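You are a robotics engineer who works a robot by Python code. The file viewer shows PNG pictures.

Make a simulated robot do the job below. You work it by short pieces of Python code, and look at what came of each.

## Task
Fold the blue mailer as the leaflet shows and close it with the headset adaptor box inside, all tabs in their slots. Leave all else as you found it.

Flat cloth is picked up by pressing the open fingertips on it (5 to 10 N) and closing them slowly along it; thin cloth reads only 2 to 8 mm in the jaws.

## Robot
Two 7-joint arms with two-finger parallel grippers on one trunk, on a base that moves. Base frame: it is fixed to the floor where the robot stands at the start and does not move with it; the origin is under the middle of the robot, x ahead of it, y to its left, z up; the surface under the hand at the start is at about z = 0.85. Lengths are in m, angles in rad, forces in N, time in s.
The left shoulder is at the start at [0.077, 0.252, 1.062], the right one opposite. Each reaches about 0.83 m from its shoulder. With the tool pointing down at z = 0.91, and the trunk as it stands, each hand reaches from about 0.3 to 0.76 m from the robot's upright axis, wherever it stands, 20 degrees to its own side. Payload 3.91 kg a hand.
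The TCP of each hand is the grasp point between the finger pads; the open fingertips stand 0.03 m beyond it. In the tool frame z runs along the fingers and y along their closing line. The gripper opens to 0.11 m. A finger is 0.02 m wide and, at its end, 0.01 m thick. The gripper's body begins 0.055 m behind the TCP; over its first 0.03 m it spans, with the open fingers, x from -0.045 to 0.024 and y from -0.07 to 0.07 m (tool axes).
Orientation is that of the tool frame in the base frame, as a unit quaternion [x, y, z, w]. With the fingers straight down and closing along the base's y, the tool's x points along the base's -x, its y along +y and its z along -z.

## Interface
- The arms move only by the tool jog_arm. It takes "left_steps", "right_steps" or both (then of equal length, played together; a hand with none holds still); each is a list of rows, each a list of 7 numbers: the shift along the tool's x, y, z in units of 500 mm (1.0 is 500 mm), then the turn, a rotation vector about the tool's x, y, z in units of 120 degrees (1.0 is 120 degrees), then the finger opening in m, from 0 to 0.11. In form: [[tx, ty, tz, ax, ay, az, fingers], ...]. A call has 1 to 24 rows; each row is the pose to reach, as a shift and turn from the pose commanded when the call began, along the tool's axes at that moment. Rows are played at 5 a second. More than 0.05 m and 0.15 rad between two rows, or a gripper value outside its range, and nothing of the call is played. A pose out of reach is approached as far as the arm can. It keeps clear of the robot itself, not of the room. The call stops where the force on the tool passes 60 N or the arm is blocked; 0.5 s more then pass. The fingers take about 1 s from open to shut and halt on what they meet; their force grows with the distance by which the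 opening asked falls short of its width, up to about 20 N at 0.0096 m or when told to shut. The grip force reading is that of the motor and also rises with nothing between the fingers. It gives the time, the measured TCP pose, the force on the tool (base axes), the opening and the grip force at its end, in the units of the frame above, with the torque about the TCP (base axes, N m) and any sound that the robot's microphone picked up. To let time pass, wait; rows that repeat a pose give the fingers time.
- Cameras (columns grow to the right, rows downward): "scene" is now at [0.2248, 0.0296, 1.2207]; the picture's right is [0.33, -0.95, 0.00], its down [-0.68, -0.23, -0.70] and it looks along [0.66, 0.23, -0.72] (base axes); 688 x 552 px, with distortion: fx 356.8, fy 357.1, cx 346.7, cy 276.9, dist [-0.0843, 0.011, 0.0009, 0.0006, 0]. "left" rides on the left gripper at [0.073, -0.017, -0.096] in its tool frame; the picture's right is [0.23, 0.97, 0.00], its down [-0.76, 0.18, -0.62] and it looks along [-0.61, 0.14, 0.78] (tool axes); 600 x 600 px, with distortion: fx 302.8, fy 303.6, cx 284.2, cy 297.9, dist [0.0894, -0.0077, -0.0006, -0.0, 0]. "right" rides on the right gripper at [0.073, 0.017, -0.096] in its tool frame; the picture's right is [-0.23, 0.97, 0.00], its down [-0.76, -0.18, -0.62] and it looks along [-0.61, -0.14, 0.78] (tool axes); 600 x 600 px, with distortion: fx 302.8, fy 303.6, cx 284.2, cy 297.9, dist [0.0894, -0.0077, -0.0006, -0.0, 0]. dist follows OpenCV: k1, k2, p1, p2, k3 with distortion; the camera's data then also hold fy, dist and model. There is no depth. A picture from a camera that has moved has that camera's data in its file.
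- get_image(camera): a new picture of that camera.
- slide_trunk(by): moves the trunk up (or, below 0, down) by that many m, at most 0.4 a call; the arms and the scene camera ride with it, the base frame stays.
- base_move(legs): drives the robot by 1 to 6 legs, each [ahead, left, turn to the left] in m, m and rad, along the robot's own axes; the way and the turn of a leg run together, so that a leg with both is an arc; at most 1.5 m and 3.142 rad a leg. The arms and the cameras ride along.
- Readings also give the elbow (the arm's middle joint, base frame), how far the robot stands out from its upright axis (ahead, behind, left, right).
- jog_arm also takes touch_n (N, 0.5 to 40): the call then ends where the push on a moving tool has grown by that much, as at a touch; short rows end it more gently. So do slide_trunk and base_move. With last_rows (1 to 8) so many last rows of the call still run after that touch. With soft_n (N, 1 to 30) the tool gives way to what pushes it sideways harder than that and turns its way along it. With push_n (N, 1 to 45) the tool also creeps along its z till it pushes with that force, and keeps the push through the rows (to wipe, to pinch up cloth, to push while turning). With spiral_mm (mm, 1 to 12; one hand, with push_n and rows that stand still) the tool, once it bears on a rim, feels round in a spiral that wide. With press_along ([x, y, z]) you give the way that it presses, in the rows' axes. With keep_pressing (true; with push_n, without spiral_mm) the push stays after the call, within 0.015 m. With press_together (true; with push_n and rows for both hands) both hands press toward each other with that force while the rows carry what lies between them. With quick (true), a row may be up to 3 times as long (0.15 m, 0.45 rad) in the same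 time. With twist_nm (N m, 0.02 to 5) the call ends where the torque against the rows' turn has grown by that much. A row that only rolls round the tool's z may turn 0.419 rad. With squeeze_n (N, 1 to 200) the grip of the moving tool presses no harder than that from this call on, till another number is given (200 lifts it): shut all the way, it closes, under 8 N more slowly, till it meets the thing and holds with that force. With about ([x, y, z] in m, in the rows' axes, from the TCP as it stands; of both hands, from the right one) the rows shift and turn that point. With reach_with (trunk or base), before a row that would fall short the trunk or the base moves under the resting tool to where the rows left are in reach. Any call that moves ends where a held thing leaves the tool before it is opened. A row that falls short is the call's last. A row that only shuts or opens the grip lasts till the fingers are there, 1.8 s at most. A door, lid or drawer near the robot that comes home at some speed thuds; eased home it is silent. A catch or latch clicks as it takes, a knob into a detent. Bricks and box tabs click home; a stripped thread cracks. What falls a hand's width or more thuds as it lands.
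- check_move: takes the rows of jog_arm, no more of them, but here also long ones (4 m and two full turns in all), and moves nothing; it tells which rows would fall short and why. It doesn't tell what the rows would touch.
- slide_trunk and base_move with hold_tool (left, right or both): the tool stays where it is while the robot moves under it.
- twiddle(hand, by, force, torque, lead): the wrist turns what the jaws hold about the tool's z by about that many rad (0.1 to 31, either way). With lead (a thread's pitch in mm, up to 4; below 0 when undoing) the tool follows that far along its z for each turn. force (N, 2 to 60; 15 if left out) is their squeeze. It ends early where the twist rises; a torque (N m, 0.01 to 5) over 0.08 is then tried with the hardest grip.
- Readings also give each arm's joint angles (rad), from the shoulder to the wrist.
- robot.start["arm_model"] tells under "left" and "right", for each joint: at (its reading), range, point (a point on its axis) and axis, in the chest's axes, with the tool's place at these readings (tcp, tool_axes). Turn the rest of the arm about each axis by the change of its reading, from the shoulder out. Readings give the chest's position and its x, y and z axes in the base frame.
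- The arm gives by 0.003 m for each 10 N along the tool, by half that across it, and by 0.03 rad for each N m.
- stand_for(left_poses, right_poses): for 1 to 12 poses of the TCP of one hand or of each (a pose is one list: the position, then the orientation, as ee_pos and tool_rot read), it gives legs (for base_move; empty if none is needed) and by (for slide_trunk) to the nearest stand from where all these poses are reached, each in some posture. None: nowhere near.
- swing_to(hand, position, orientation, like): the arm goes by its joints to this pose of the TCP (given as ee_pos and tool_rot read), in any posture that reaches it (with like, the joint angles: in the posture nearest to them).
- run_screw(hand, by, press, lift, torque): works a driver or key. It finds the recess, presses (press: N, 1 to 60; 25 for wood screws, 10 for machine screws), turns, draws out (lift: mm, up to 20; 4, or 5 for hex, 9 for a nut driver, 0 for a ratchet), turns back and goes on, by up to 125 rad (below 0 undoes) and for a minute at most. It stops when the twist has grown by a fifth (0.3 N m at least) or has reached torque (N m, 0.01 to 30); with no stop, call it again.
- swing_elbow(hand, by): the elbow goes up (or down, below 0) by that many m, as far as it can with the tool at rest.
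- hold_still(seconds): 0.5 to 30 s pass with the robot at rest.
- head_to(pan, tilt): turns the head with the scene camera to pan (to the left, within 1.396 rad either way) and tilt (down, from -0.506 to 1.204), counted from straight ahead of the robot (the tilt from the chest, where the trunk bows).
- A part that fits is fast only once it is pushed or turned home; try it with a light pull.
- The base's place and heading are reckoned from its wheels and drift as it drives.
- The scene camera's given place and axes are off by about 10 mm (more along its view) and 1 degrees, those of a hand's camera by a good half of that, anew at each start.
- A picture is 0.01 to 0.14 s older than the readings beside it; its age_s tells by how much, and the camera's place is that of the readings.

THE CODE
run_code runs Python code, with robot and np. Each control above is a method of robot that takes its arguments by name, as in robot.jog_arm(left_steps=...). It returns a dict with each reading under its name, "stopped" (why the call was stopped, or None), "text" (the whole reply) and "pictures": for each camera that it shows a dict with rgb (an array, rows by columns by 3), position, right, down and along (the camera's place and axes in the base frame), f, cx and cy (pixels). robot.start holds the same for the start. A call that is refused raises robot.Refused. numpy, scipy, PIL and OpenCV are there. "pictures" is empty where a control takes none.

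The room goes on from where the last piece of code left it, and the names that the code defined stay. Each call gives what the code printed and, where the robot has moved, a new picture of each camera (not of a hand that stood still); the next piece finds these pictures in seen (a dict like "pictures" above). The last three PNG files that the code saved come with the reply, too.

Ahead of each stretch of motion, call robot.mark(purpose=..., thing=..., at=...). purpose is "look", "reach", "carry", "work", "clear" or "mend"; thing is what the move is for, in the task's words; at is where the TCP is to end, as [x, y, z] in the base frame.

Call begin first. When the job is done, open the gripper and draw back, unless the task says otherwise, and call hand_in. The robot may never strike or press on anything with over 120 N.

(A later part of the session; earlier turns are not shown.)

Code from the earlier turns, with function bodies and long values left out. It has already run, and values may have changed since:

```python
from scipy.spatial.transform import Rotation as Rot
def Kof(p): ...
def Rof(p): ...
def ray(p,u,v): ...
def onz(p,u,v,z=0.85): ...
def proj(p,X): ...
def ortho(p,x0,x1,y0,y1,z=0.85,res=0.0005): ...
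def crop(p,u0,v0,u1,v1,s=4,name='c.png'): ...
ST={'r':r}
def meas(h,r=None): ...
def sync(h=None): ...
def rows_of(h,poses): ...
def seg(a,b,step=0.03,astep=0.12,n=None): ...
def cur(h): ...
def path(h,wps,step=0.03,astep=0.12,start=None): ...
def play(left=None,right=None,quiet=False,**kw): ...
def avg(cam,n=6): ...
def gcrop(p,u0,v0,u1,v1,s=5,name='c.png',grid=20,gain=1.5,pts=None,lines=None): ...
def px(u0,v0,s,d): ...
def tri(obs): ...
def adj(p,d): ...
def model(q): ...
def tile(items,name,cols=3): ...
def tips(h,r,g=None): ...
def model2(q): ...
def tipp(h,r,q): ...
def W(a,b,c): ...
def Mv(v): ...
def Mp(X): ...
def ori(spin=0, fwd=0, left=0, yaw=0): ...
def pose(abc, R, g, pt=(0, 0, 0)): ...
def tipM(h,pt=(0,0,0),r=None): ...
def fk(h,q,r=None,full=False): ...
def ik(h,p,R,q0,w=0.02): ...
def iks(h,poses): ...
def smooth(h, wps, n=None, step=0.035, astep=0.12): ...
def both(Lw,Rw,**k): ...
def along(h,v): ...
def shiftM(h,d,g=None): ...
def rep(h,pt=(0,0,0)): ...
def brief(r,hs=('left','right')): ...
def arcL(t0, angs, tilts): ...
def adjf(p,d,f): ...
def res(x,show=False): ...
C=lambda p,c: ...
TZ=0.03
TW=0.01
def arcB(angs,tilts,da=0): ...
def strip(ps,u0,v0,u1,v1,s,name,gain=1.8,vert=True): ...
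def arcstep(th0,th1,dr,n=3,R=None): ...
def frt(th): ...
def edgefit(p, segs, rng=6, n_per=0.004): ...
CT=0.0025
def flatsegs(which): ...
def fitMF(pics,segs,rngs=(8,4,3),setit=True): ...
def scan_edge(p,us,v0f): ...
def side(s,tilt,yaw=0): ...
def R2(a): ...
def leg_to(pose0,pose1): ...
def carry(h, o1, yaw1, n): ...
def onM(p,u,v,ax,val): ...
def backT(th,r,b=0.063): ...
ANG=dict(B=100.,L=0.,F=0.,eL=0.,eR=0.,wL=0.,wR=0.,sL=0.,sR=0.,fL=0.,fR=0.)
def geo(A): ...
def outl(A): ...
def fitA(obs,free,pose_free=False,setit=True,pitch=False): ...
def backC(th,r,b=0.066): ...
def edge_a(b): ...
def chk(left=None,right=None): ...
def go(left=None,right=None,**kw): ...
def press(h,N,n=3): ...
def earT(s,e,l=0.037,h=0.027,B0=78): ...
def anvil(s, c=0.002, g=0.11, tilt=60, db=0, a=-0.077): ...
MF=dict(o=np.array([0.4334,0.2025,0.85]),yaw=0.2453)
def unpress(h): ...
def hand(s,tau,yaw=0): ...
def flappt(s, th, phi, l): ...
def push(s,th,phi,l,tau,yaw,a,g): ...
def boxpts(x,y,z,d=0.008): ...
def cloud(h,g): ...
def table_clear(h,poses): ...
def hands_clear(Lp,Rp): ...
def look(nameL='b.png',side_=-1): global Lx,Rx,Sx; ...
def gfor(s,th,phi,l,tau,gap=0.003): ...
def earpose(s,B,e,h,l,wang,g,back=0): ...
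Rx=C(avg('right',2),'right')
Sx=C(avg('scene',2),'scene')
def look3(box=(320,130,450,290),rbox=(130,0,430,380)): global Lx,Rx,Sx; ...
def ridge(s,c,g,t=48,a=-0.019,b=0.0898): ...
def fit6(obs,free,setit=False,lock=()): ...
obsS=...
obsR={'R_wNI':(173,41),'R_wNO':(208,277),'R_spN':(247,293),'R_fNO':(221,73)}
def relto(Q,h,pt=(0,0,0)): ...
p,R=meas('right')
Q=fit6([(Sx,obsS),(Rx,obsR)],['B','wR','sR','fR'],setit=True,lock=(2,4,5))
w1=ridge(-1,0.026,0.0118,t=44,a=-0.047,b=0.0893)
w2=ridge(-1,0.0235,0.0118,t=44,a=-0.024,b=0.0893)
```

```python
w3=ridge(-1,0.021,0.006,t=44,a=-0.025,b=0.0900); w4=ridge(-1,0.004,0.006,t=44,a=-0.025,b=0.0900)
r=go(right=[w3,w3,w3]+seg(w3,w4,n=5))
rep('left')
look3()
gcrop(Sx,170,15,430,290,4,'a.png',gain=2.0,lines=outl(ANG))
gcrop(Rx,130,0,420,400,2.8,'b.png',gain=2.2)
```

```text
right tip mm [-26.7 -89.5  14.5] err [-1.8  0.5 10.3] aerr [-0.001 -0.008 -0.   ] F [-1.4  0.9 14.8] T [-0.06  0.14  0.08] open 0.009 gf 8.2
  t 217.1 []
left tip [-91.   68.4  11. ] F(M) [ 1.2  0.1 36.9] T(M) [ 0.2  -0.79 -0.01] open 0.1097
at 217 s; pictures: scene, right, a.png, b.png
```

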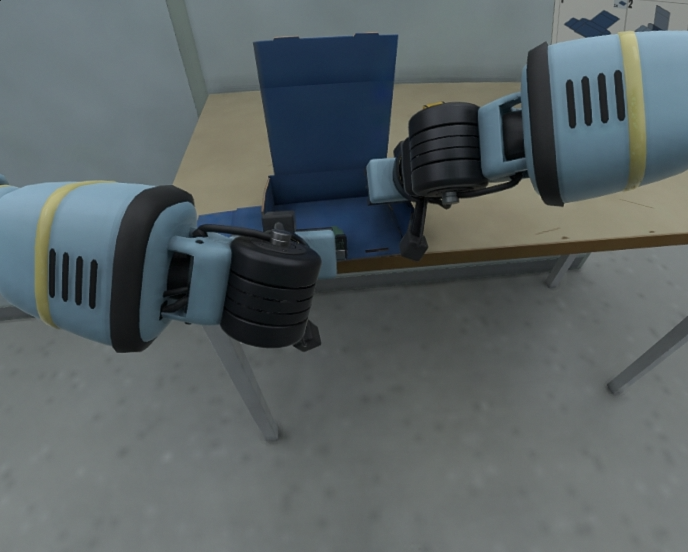

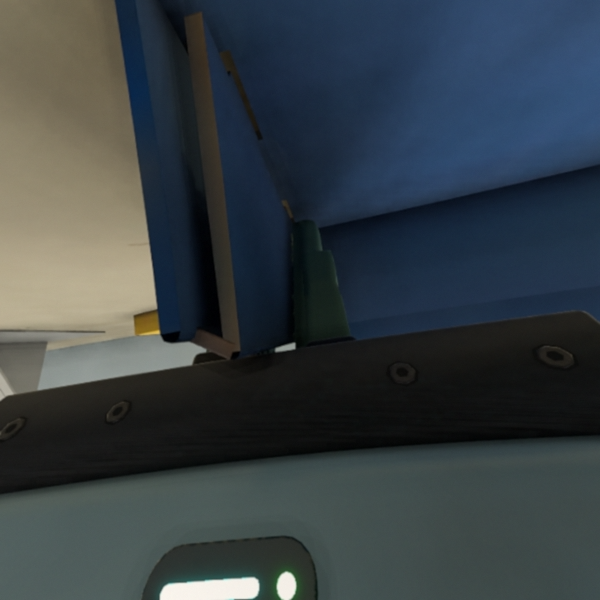

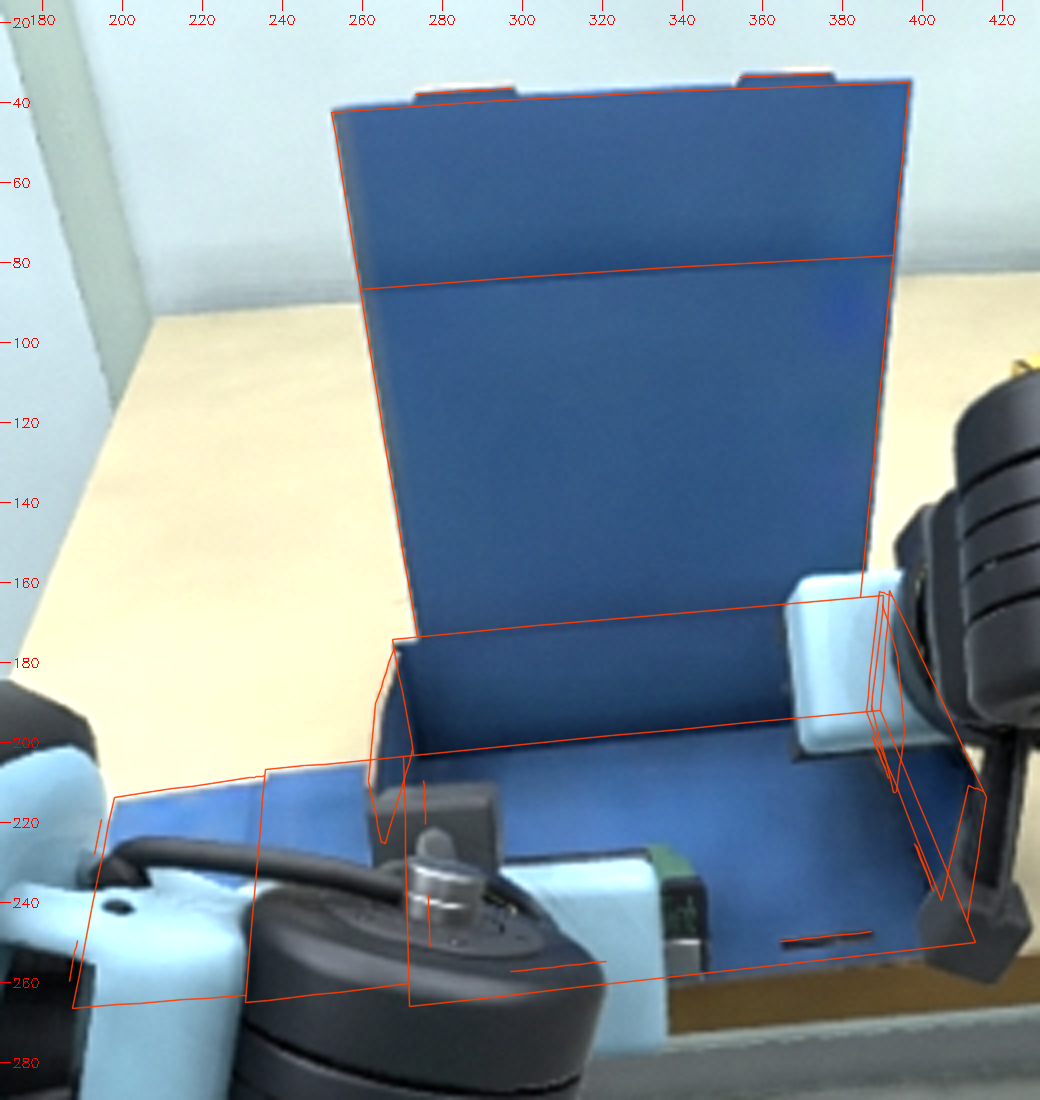

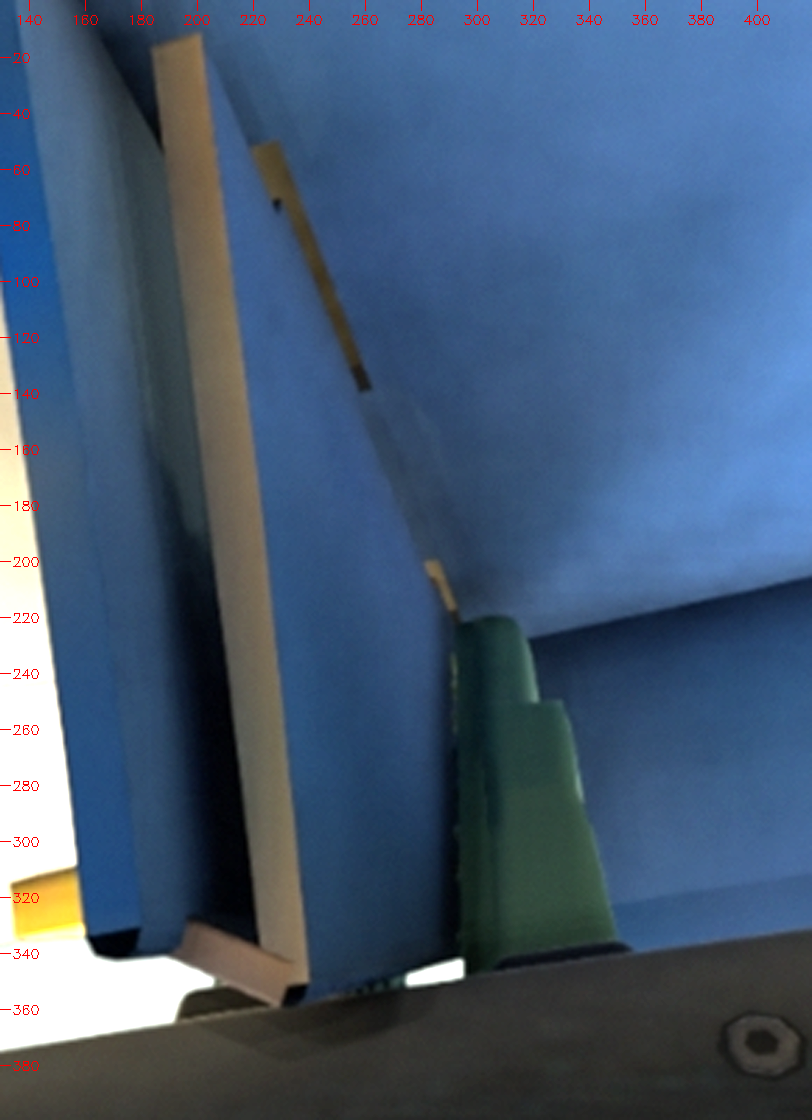

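```python
w4b=(w4[0],w4[1],0.0091); w5=ridge(-1,-0.006,0.0091,t=44,a=-0.025,b=0.0900)
r=go(right=[w4b]+seg(w4b,w5,n=4))
rep('left')
look3()
gcrop(Rx,130,0,420,400,2.8,'b.png',gain=2.2)
```

```text
right tip mm [-28.4 -89.3   9. ] err [-3.2  0.7 15.2] aerr [ 0.006  0.009 -0.007] F [ 1.4 -2.6 24.7] T [0.01 0.73 0.03] open 0.0101 gf 3.3
  t 219.2 []
left tip [-91.   68.6  11. ] F(M) [ 1.3 -0.7 37. ] T(M) [ 0.2  -0.77 -0.02] open 0.1097
at 219 s; pictures: scene, right, a.png, b.png
```

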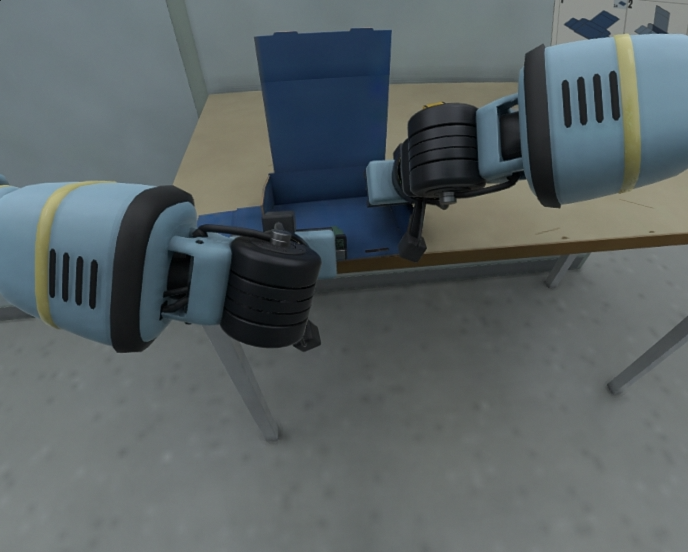

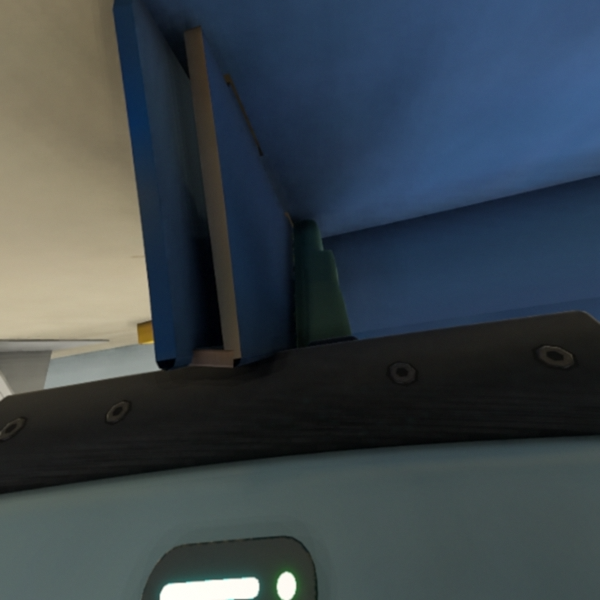

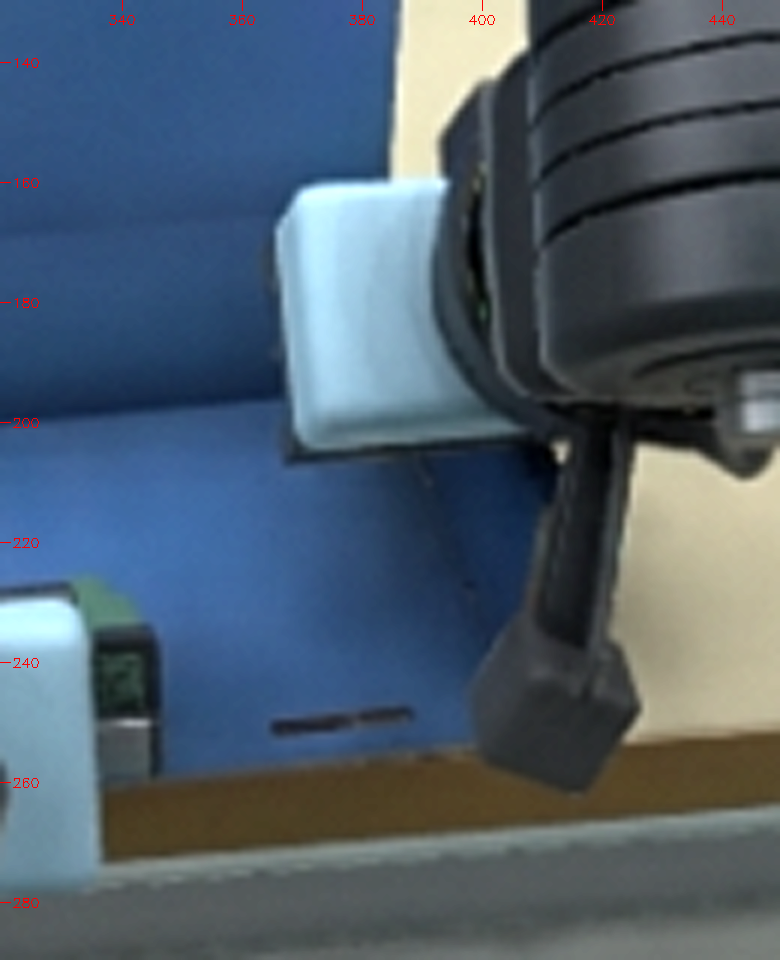

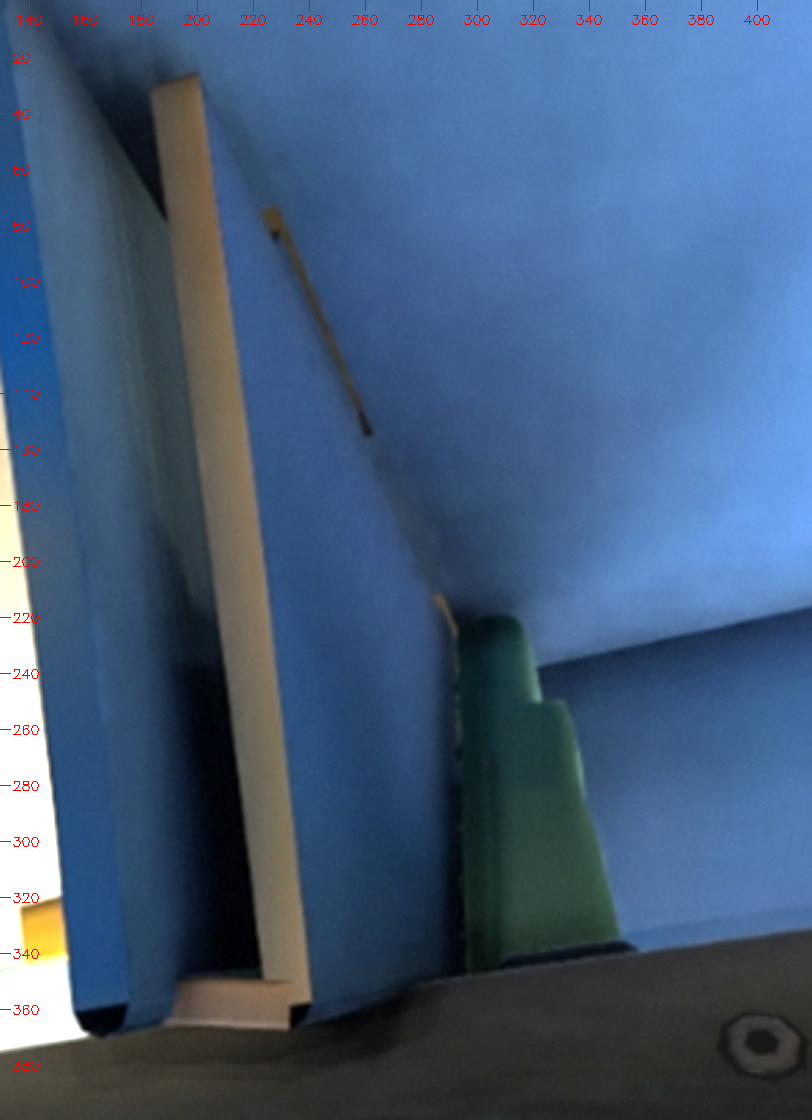

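```python
w6=ridge(-1,-0.0035,0.0091,t=49,a=-0.0215,b=0.0900)
r=go(right=seg(cur('right'),w6,n=4))
rep('left')
look3()
gcrop(Rx,130,0,420,400,2.8,'b.png',gain=2.2)
```

```text
right tip mm [-25.1 -88.9  12.4] err [-2.7  1.1 16.9] aerr [ 0.007  0.044 -0.008] F [ 2.2 -2.5 29.8] T [-0.07  1.95 -0.07] open 0.0102 gf 3.0
  t 220.4 []
left tip [-90.4  69.9  11.4] F(M) [ 1.1  0.4 36.7] T(M) [ 0.17 -0.81 -0.01] open 0.1097
at 220 s; pictures: scene, right, a.png, b.png
```

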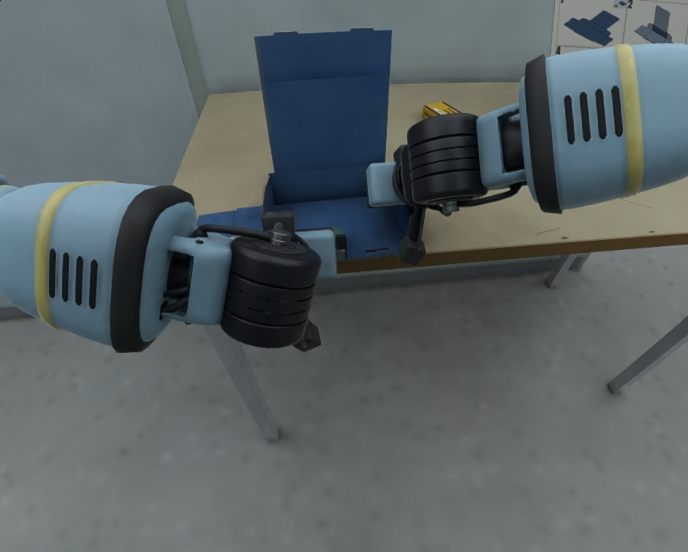

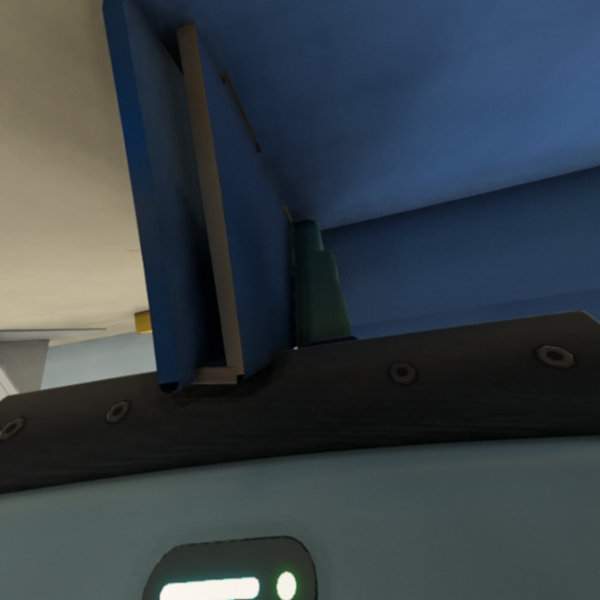

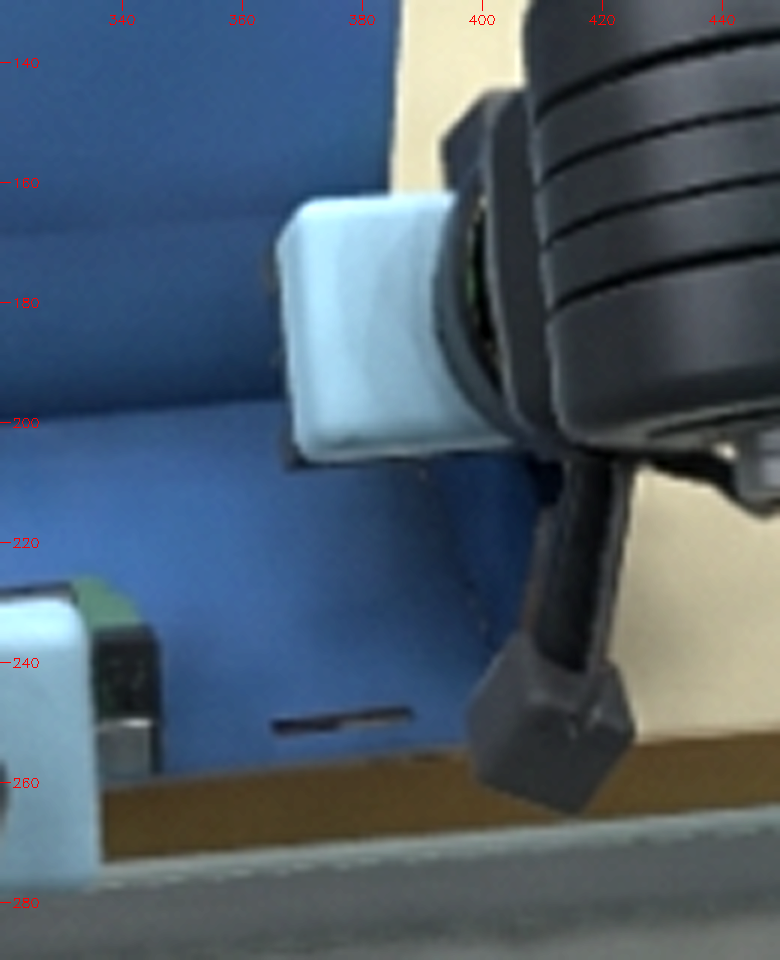

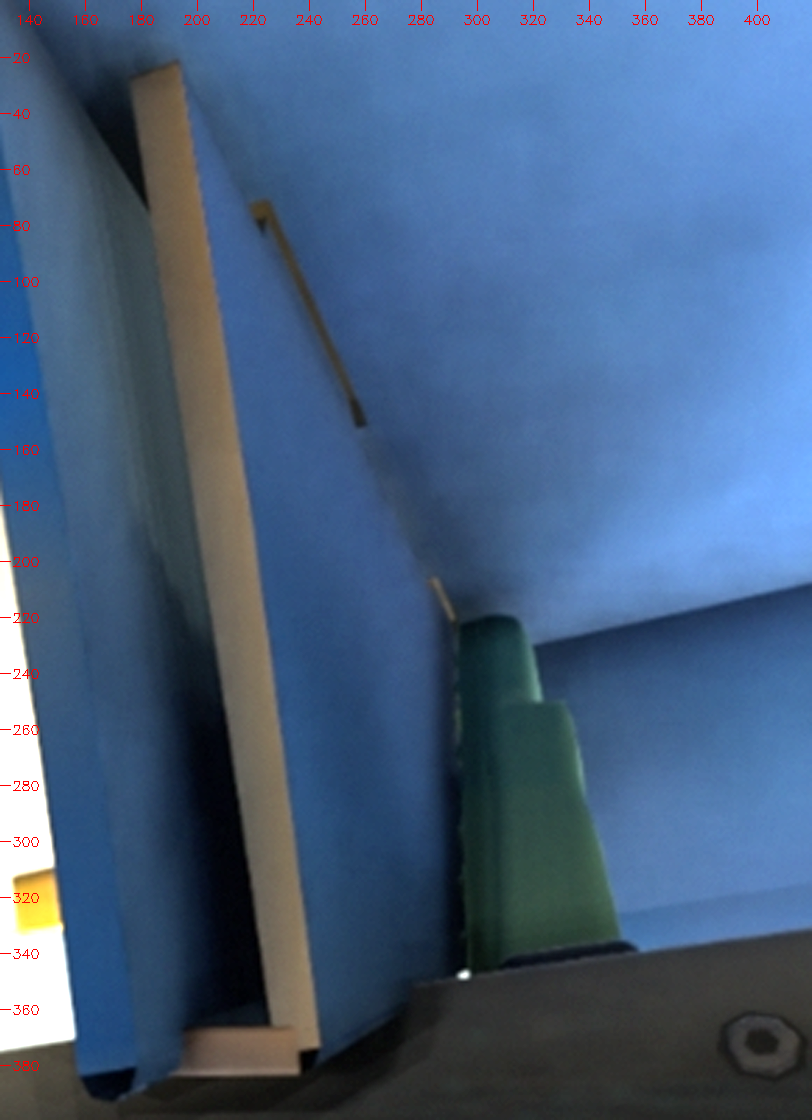

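```python
print(ST['r']['text'][:200]); print([k for k in ST['r'] if 'sound' in k.lower() or 'heard' in k.lower()])
Rx=C(avg('right',4),'right')
gcrop(Rx,95,0,290,180,6,'a.png',gain=3.0,grid=10)
gcrop(Rx,140,320,300,410,7,'b.png',gain=3.0,grid=10)
```

```text
time_s: 220.4
left_ee_pos: [0.3169, 0.2512, 0.8769]
left_tool_rot: [-0.089, 0.866, 0.049, 0.49]
left_wrist_force: [1.0, 0.7, 36.7]
left_still pressing with: 38
left_ft_torque: [0.37, -0.74, -0.01]
lef
[]
at 220 s; pictures: a.png, b.png
```

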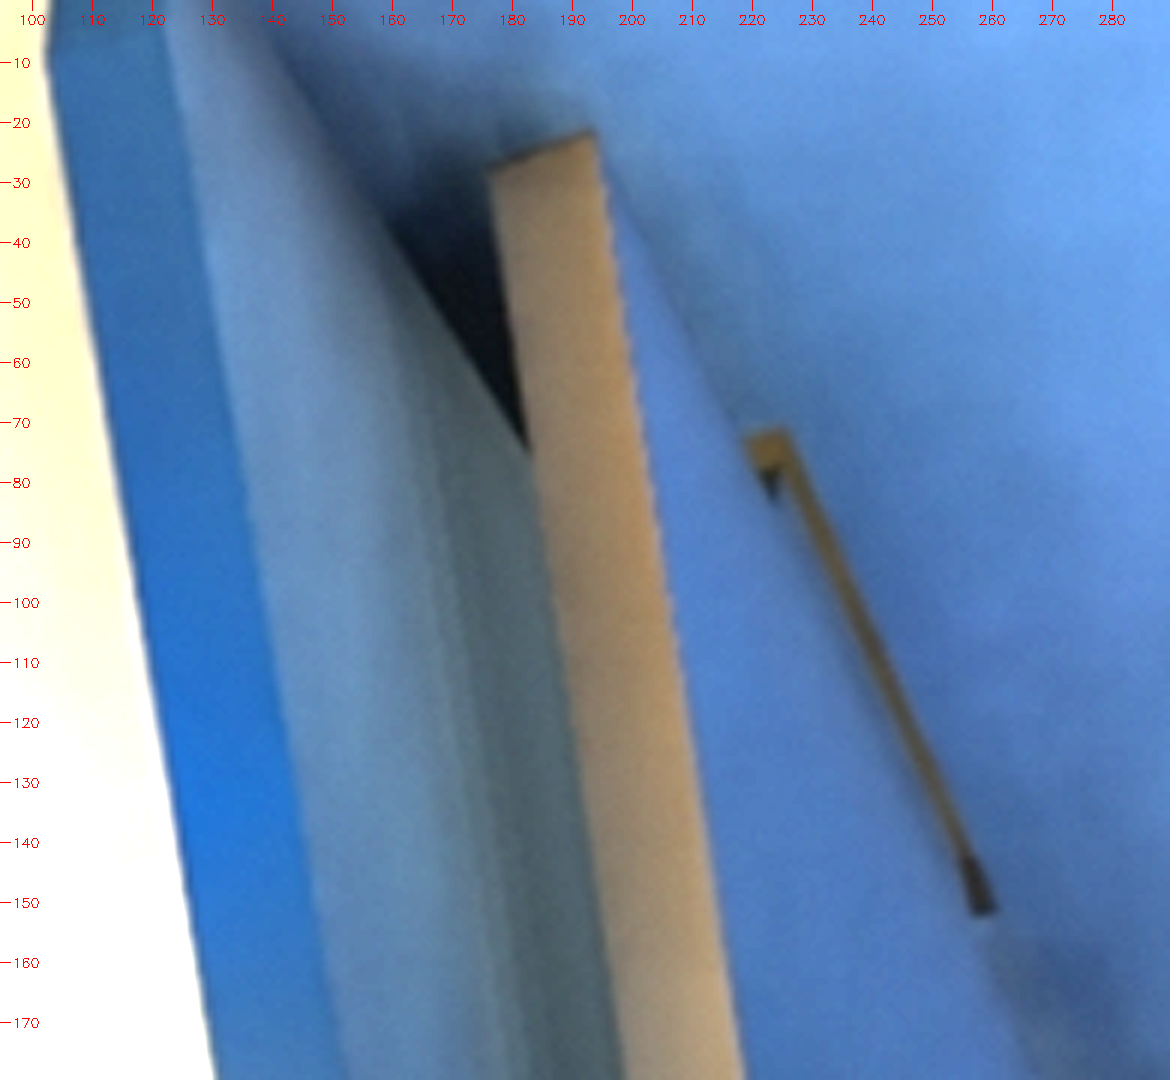

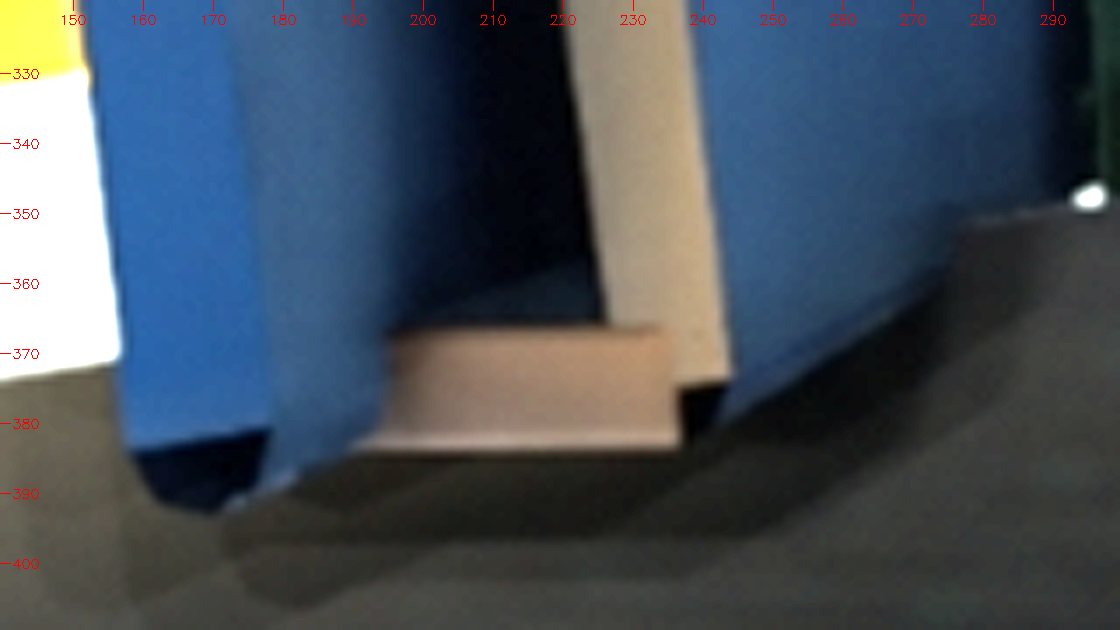

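```python
def rock(h,piv,droll,dfwd,g,n,dz=0):
    pm,Rm=meas(h); pc,Rc,g0=cur(h); out=[]; Z=Rot.from_euler('z',MF['yaw'])
    for t in np.arange(1,n+1)/n:
        D=Z*Rot.from_euler('x',droll*t,degrees=True)*Rot.from_euler('y',-dfwd*t,degrees=True)*Z.inv()
        out.append((piv+D.apply(pm-piv)+(pc-pm)+[0,0,dz*t],D*Rc,g0+(g-g0)*min(1,t*1.6)))
    return out
piv=W(-0.103,-0.087,0.055)
Pth=rock('right',piv,-14,4,0.034,5)
p,R,g=Pth[-1]; off=cur('right')[0]-meas('right')[0]
for y in (g/2,-g/2,g/2+0.01,-g/2-0.01): print(np.round(Mp(p-off+R.apply([0.01,y,0.03]))*1000,1))
print(hands_clear([cur('left')],[(p-off,R,g) for p,R,g in Pth]))
r=go(right=Pth)
rep('left')
look3()
gcrop(Rx,100,0,420,430,2.6,'b.png',gain=2.6)
```

```text
[-27.6 -82.9   8.7]
[ -27.6 -115.9   16.9]
[-27.6 -73.2   6.2]
[ -27.6 -125.6   19.3]
[0.017 0.014 0.013 0.013 0.012]
right tip mm [-22.6 -96.8  18.7] err [-3.2  1.7 16. ] aerr [ 0.016  0.036 -0.004] F [ 1.7  0.2 28.9] T [0.17 1.72 0.04] open 0.0331 gf 0.0
  t 221.6 []
left tip [-90.8  69.8  11.4] F(M) [ 0.3  1.  36.8] T(M) [ 0.16 -0.79  0.03] open 0.1097
at 222 s; pictures: scene, right, a.png, b.png
```

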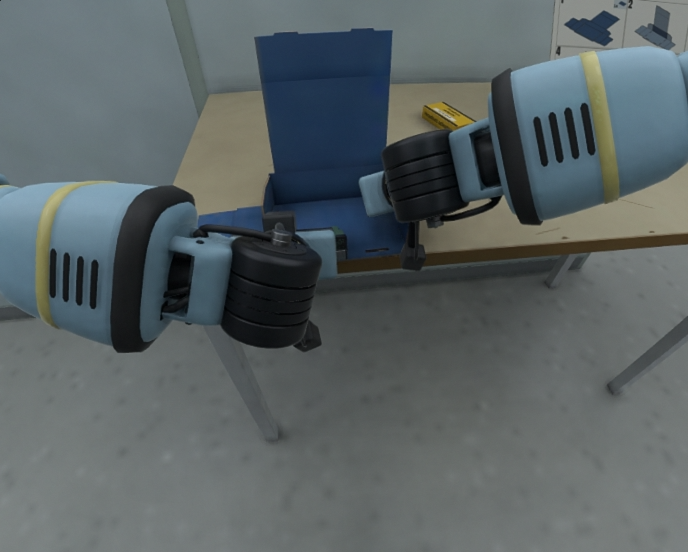

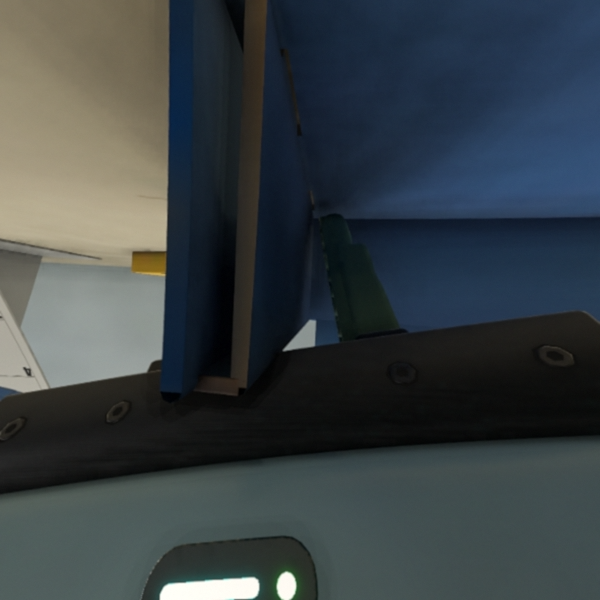

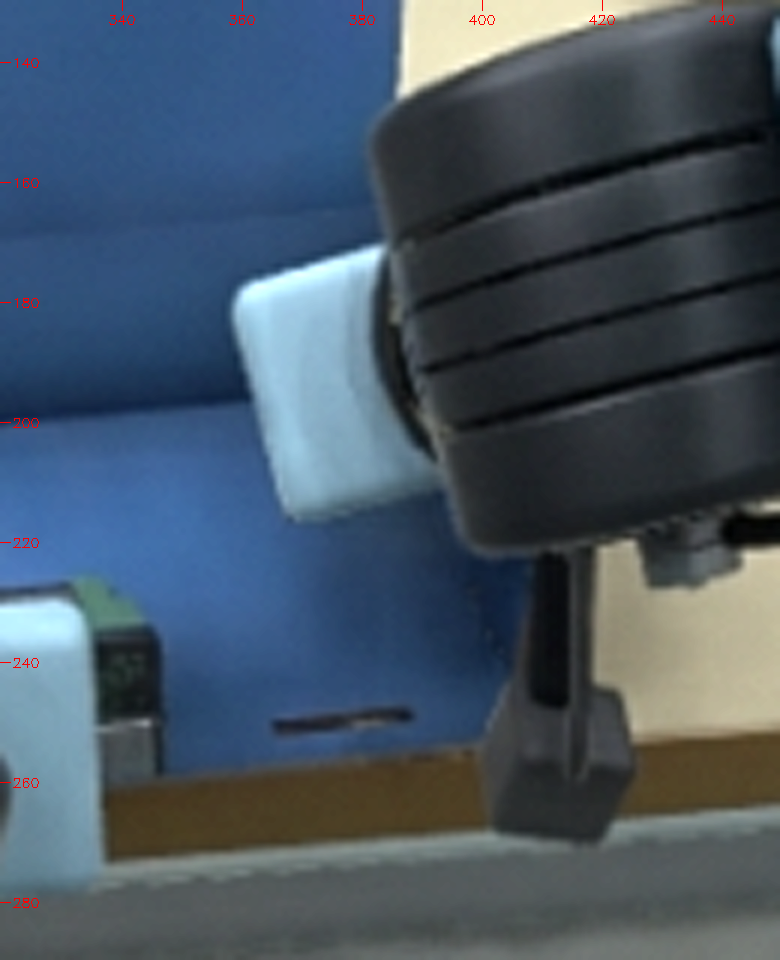

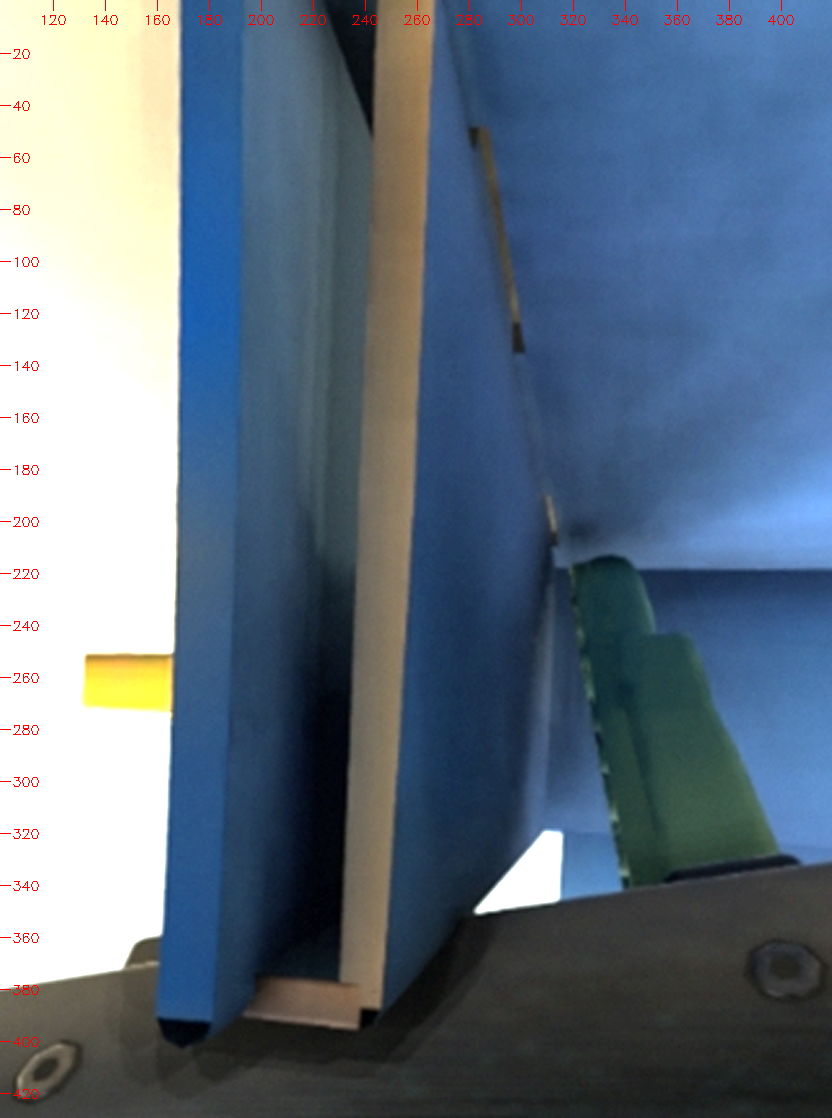

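```python
pm,Rm=meas('right')
u1=(pm+[0,0,0.003],Rm,0.034)
u2=ridge(-1,0.027,0.024,t=46,a=-0.026,b=0.0900)
robot.mark(purpose='clear',thing="mailer's right wall",at=[float(x) for x in u2[0]])
r=go(right=seg(cur('right'),u1,n=3)+seg(u1,u2,n=3))
rep('left')
look3()
gcrop(Rx,100,0,420,430,2.6,'b.png',gain=2.6)
```

```text
right tip mm [-27.2 -89.4  28.1] err [-1.1  0.5  1.2] aerr [ 0.005  0.002 -0.001] F [-0.1  0.8 -0.3] T [ 0.02  0.   -0.03] open 0.024 gf 0.2
  t 223.8 []
left tip [-90.6  68.1  10.3] F(M) [-0.4 -0.2 37.6] T(M) [ 0.2  -0.77  0.03] open 0.1097
at 224 s; pictures: scene, right, a.png, b.png
```

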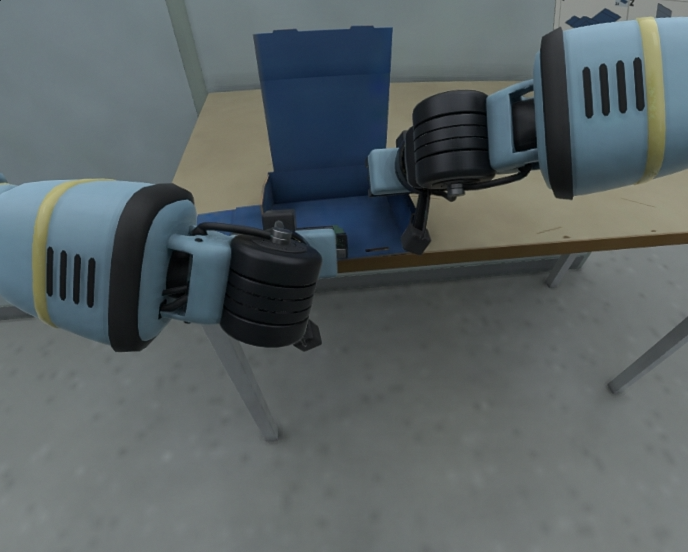

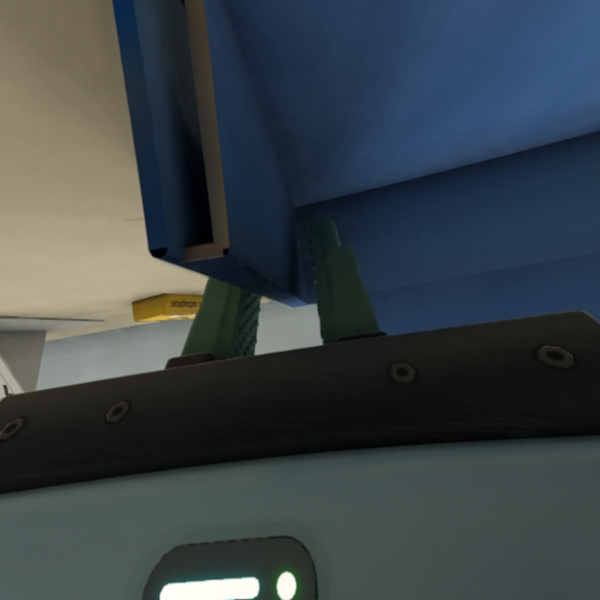

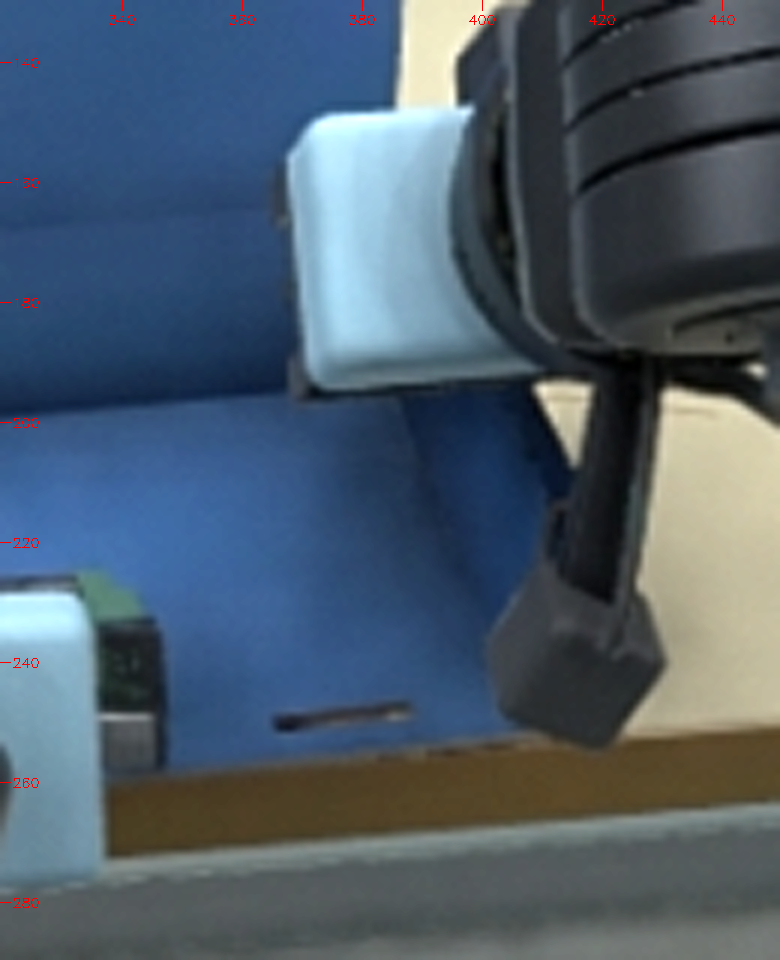

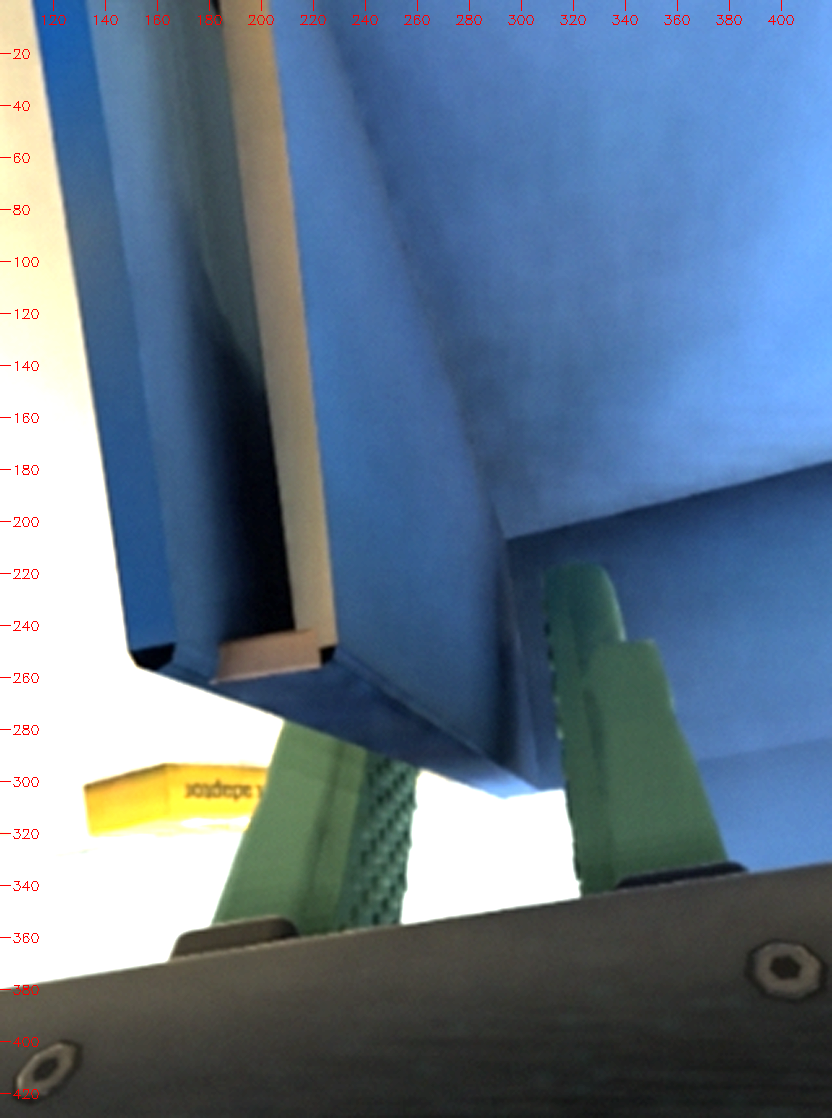

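```python
rx,ry,rh=ST['r']['robot x, y, heading']; print(MF, np.round(Mp([rx,ry,0.85]),3), rh-MF['yaw'],[round(edge_a(b),4) for b in (-0.09,0,0.09,0.183)])
def push2(s,th,phi,l,tau,yaw,a,g,fwd):
    psi=th+phi; k=0.5-0.5*np.tanh((psi+tau-180)/12)
    b,c=flappt(s,th,phi,l); return pose((a,b,c),ori(0,fwd,-s*tau,s*yaw),g,(TW*np.tanh(fwd/12),-s*(g/2+0.0085*k),0))
def earpush(s,e,l,h,R,B=87):
    # closed fingertips against the ear's outer face
    Bw=np.radians(B); er=np.radians(e); eb=np.array([np.cos(Bw),0,np.sin(Bw)]); nb=np.array([-np.sin(Bw),0,np.cos(Bw)]); y=np.array([0,s,0.])
    n=y*np.sin(er)-nb*np.cos(er); p=np.array([0,0,CT])+h*eb+y*0.0903+l*(y*np.cos(er)+nb*np.sin(er))+CT*n
    Z=Rot.from_euler('z',MF['yaw']); nt=R.inv().apply(Z.apply(n))
    pt=(-0.009*np.tanh(nt[0]/0.15),-0.009*np.tanh(nt[1]/0.15),0)
    return pose(p,R,0.0,pt)
```

```text
{'o': array([0.4476, 0.2123, 0.85  ]), 'yaw': np.float64(0.2621773637142357)} [-0.685  0.079  0.   ] -0.13717736371423572 [np.float64(-0.1381), np.float64(-0.1345), np.float64(-0.1309), np.float64(-0.1272)]
at 224 s; pictures: none, as the robot has not moved
```

```python
grip=pose((-0.058,-0.0903,0.009),ori(0,7),0.022)
gripc=(grip[0],grip[1],0.0)
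Re=lambda y:ori(0,45,0,y)
ear_w=[earpush(1,e,l,0.020,Re(y)) for e,l,y in ((72,0.042,-22),(90,0.042,-22),(110,0.042,-24),(130,0.042,-26),(150,0.042,-28),(168,0.042,-30))]
for w in ear_w: print(np.round(Mp(w[0]+w[1].apply([0,0,TZ]))*1000,1))
pre_e=(ear_w[0][0]+Rot.from_euler('z',MF['yaw']).apply([-0.004,0.008,0]),ear_w[0][1],0.0)
le1=pose((-0.092,0.088,0.032),ori(0,52,0,-7),0.055); le2=pose((-0.078,0.122,0.03),ori(0,47,0,-18),0.0)
Lp=path('left',[le1,le2,pre_e]+ear_w,step=0.012)
print(len(Lp),hands_clear(Lp,[gripc]).min(),table_clear('left',Lp[2:]),chk(Lp,[gripc]))
# after the draw
save=dict(MF)
MF['o']=save['o']+Rot.from_euler('z',save['yaw']).apply([-0.042,0,0])
s=1
dip=[pose((-0.150,0.234,0.014),hand(s,60,35),0),pose((-0.142,s*0.234,-0.028),hand(s,60,35),0),pose((-0.108,s*0.183,-0.027),hand(s,60,35),0)]
rz=[push2(s,th,phi,0.03,tau,yaw,a,g,f) for th,phi,tau,yaw,a,g,f in ((5,0,60,35,-.105,0,0),(20,0,59,33,-.102,0,0),(35,0,55,28,-.095,0,4),(48,0,51,22,-.085,0,10),(60,0,46,15,-.072,0,18),(75,0,41,7,-.055,0.005,28),(90,6,36,0,-.040,.015,38))]
rl=[push2(s,91,phi,l,tau,0,-0.034,g,44) for phi,l,tau,g in ((20,.03,35,.018),(35,.031,34,.021),(50,.033,33,.024),(65,.035,32,.027),(67,.036,21,.034),(72,.038,16,.046),(82,.038,16,.05),(94,.038,18,.05))]
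rl2=[push2(s,90,phi,0.038,tau,0,-0.033,gfor(s,90,phi,0.038,tau,0.002),44) for phi,tau in ((110,18),(130,13),(150,7),(170,2))]+[ridge(1,0.0,0.009,t=49,a=-0.022,b=0.09)]
g2=pose((-0.058,-0.0903,0.009),ori(0,7),0.0)
allL=dip+rz+rl+rl2
print(hands_clear(allL,[g2]),table_clear('left',dip+rz[:3]),chk(allL,[g2]))
iks('left',allL)
MF.update(save)
```

```text
[-37.  114.9  22.1]
[-43.1 103.4  18.7]
[-41.4  89.1  18.2]
[-34.5  76.   17.9]
[-26.7  60.   17.3]
[-20.   45.4  16.7]
22 0.023 {'fingers': (0.0096, 19), 'body': (0.0584, 19), 'cam': (0.038, 19)} True
[0.259 0.271 0.221 0.212 0.2   0.186 0.172 0.157 0.132 0.101 0.086 0.077 0.066 0.055 0.046 0.043 0.041 0.041 0.041 0.039 0.037 0.038 0.036] {'fingers': (0.0118, 2), 'body': (0.0342, 2), 'cam': (0.1341, 2)} True
[ 2.16  1.47 -1.88  2.38  1.09 -0.33  1.88] 0.0 0.0 elbow [-0.17  0.71  1.04]
[ 2.01  1.42 -1.87  2.3   0.86 -0.25  2.01] 0.0 0.0 elbow [-0.16  0.7   1.03]
[ 1.92  1.22 -1.72  2.22  0.71 -0.34  2.22] 0.0 0.0 elbow [-0.1   0.69  1.01]
[ 2.02  1.25 -1.75  2.24  0.86 -0.37  2.14] 0.0 0.0 elbow [-0.1   0.69  1.03]
[ 2.13  1.24 -1.77  2.23  1.09 -0.4   1.96] 0.0 0.0 elbow [-0.1   0.69  1.04]
[ 2.22  1.18 -1.76  2.2   1.26 -0.52  1.85] 0.0 0.0 elbow [-0.08  0.68  1.06]
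[ 2.29  1.1  -1.75  2.15  1.3  -0.62  1.81] 0.0 0.0 elbow [-0.05  0.67  1.07]
[ 2.34  1.01 -1.75  2.11  1.27 -0.73  1.81] 0.0 0.0 elbow [-0.03  0.66  1.09]
[ 2.37  0.9  -1.75  2.07  1.16 -0.81  1.83] 0.0 0.0 elbow [-0.    0.64  1.1 ]
[ 2.37  0.8  -1.76  2.05  0.98 -0.87  1.88] 0.0 0.0 elbow [0.02 0.62 1.1 ]
[ 2.34  0.76 -1.76  2.07  0.8  -0.97  2.02] 0.0 0.0 elbow [0.04 0.61 1.1 ]
[ 2.34  0.73 -1.76  2.06  0.8  -0.98  2.02] 0.0 0.0 elbow [0.04 0.6  1.1 ]
[ 2.33  0.69 -1.77  2.04  0.79 -1.    2.03] 0.0 0.0 elbow [0.05 0.59 1.1 ]
[ 2.33  0.65 -1.77  2.02  0.79 -1.02  2.04] 0.0 0.0 elbow [0.06 0.58 1.1 ]
[ 2.4   0.58 -1.81  1.98  0.89 -1.14  1.91] 0.0 0.0 elbow [0.07 0.56 1.12]
[ 2.42  0.54 -1.83  1.96  0.93 -1.19  1.87] 0.0 0.0 elbow [0.08 0.55 1.13]
[ 2.41  0.53 -1.84  1.96  0.92 -1.19  1.88] 0.0 0.0 elbow [0.08 0.55 1.12]
[ 2.38  0.54 -1.84  1.96  0.88 -1.17  1.91] 0.0 0.0 elbow [0.08 0.55 1.11]
[ 2.37  0.54 -1.85  1.96  0.85 -1.16  1.92] 0.0 0.0 elbow [0.08 0.55 1.11]
[ 2.38  0.5  -1.88  1.94  0.87 -1.2   1.89] 0.0 0.0 elbow [0.09 0.54 1.11]
[ 2.39  0.45 -1.91  1.91  0.9  -1.26  1.84] 0.0 0.0 elbow [0.09 0.53 1.12]
[ 2.4   0.42 -1.93  1.89  0.92 -1.31  1.79] 0.0 0.0 elbow [0.1  0.52 1.12]
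[ 2.36  0.39 -1.99  1.9   0.77 -1.34  1.88] 0.0 0.0 elbow [0.11 0.51 1.11]
at 224 s; pictures: scene
```

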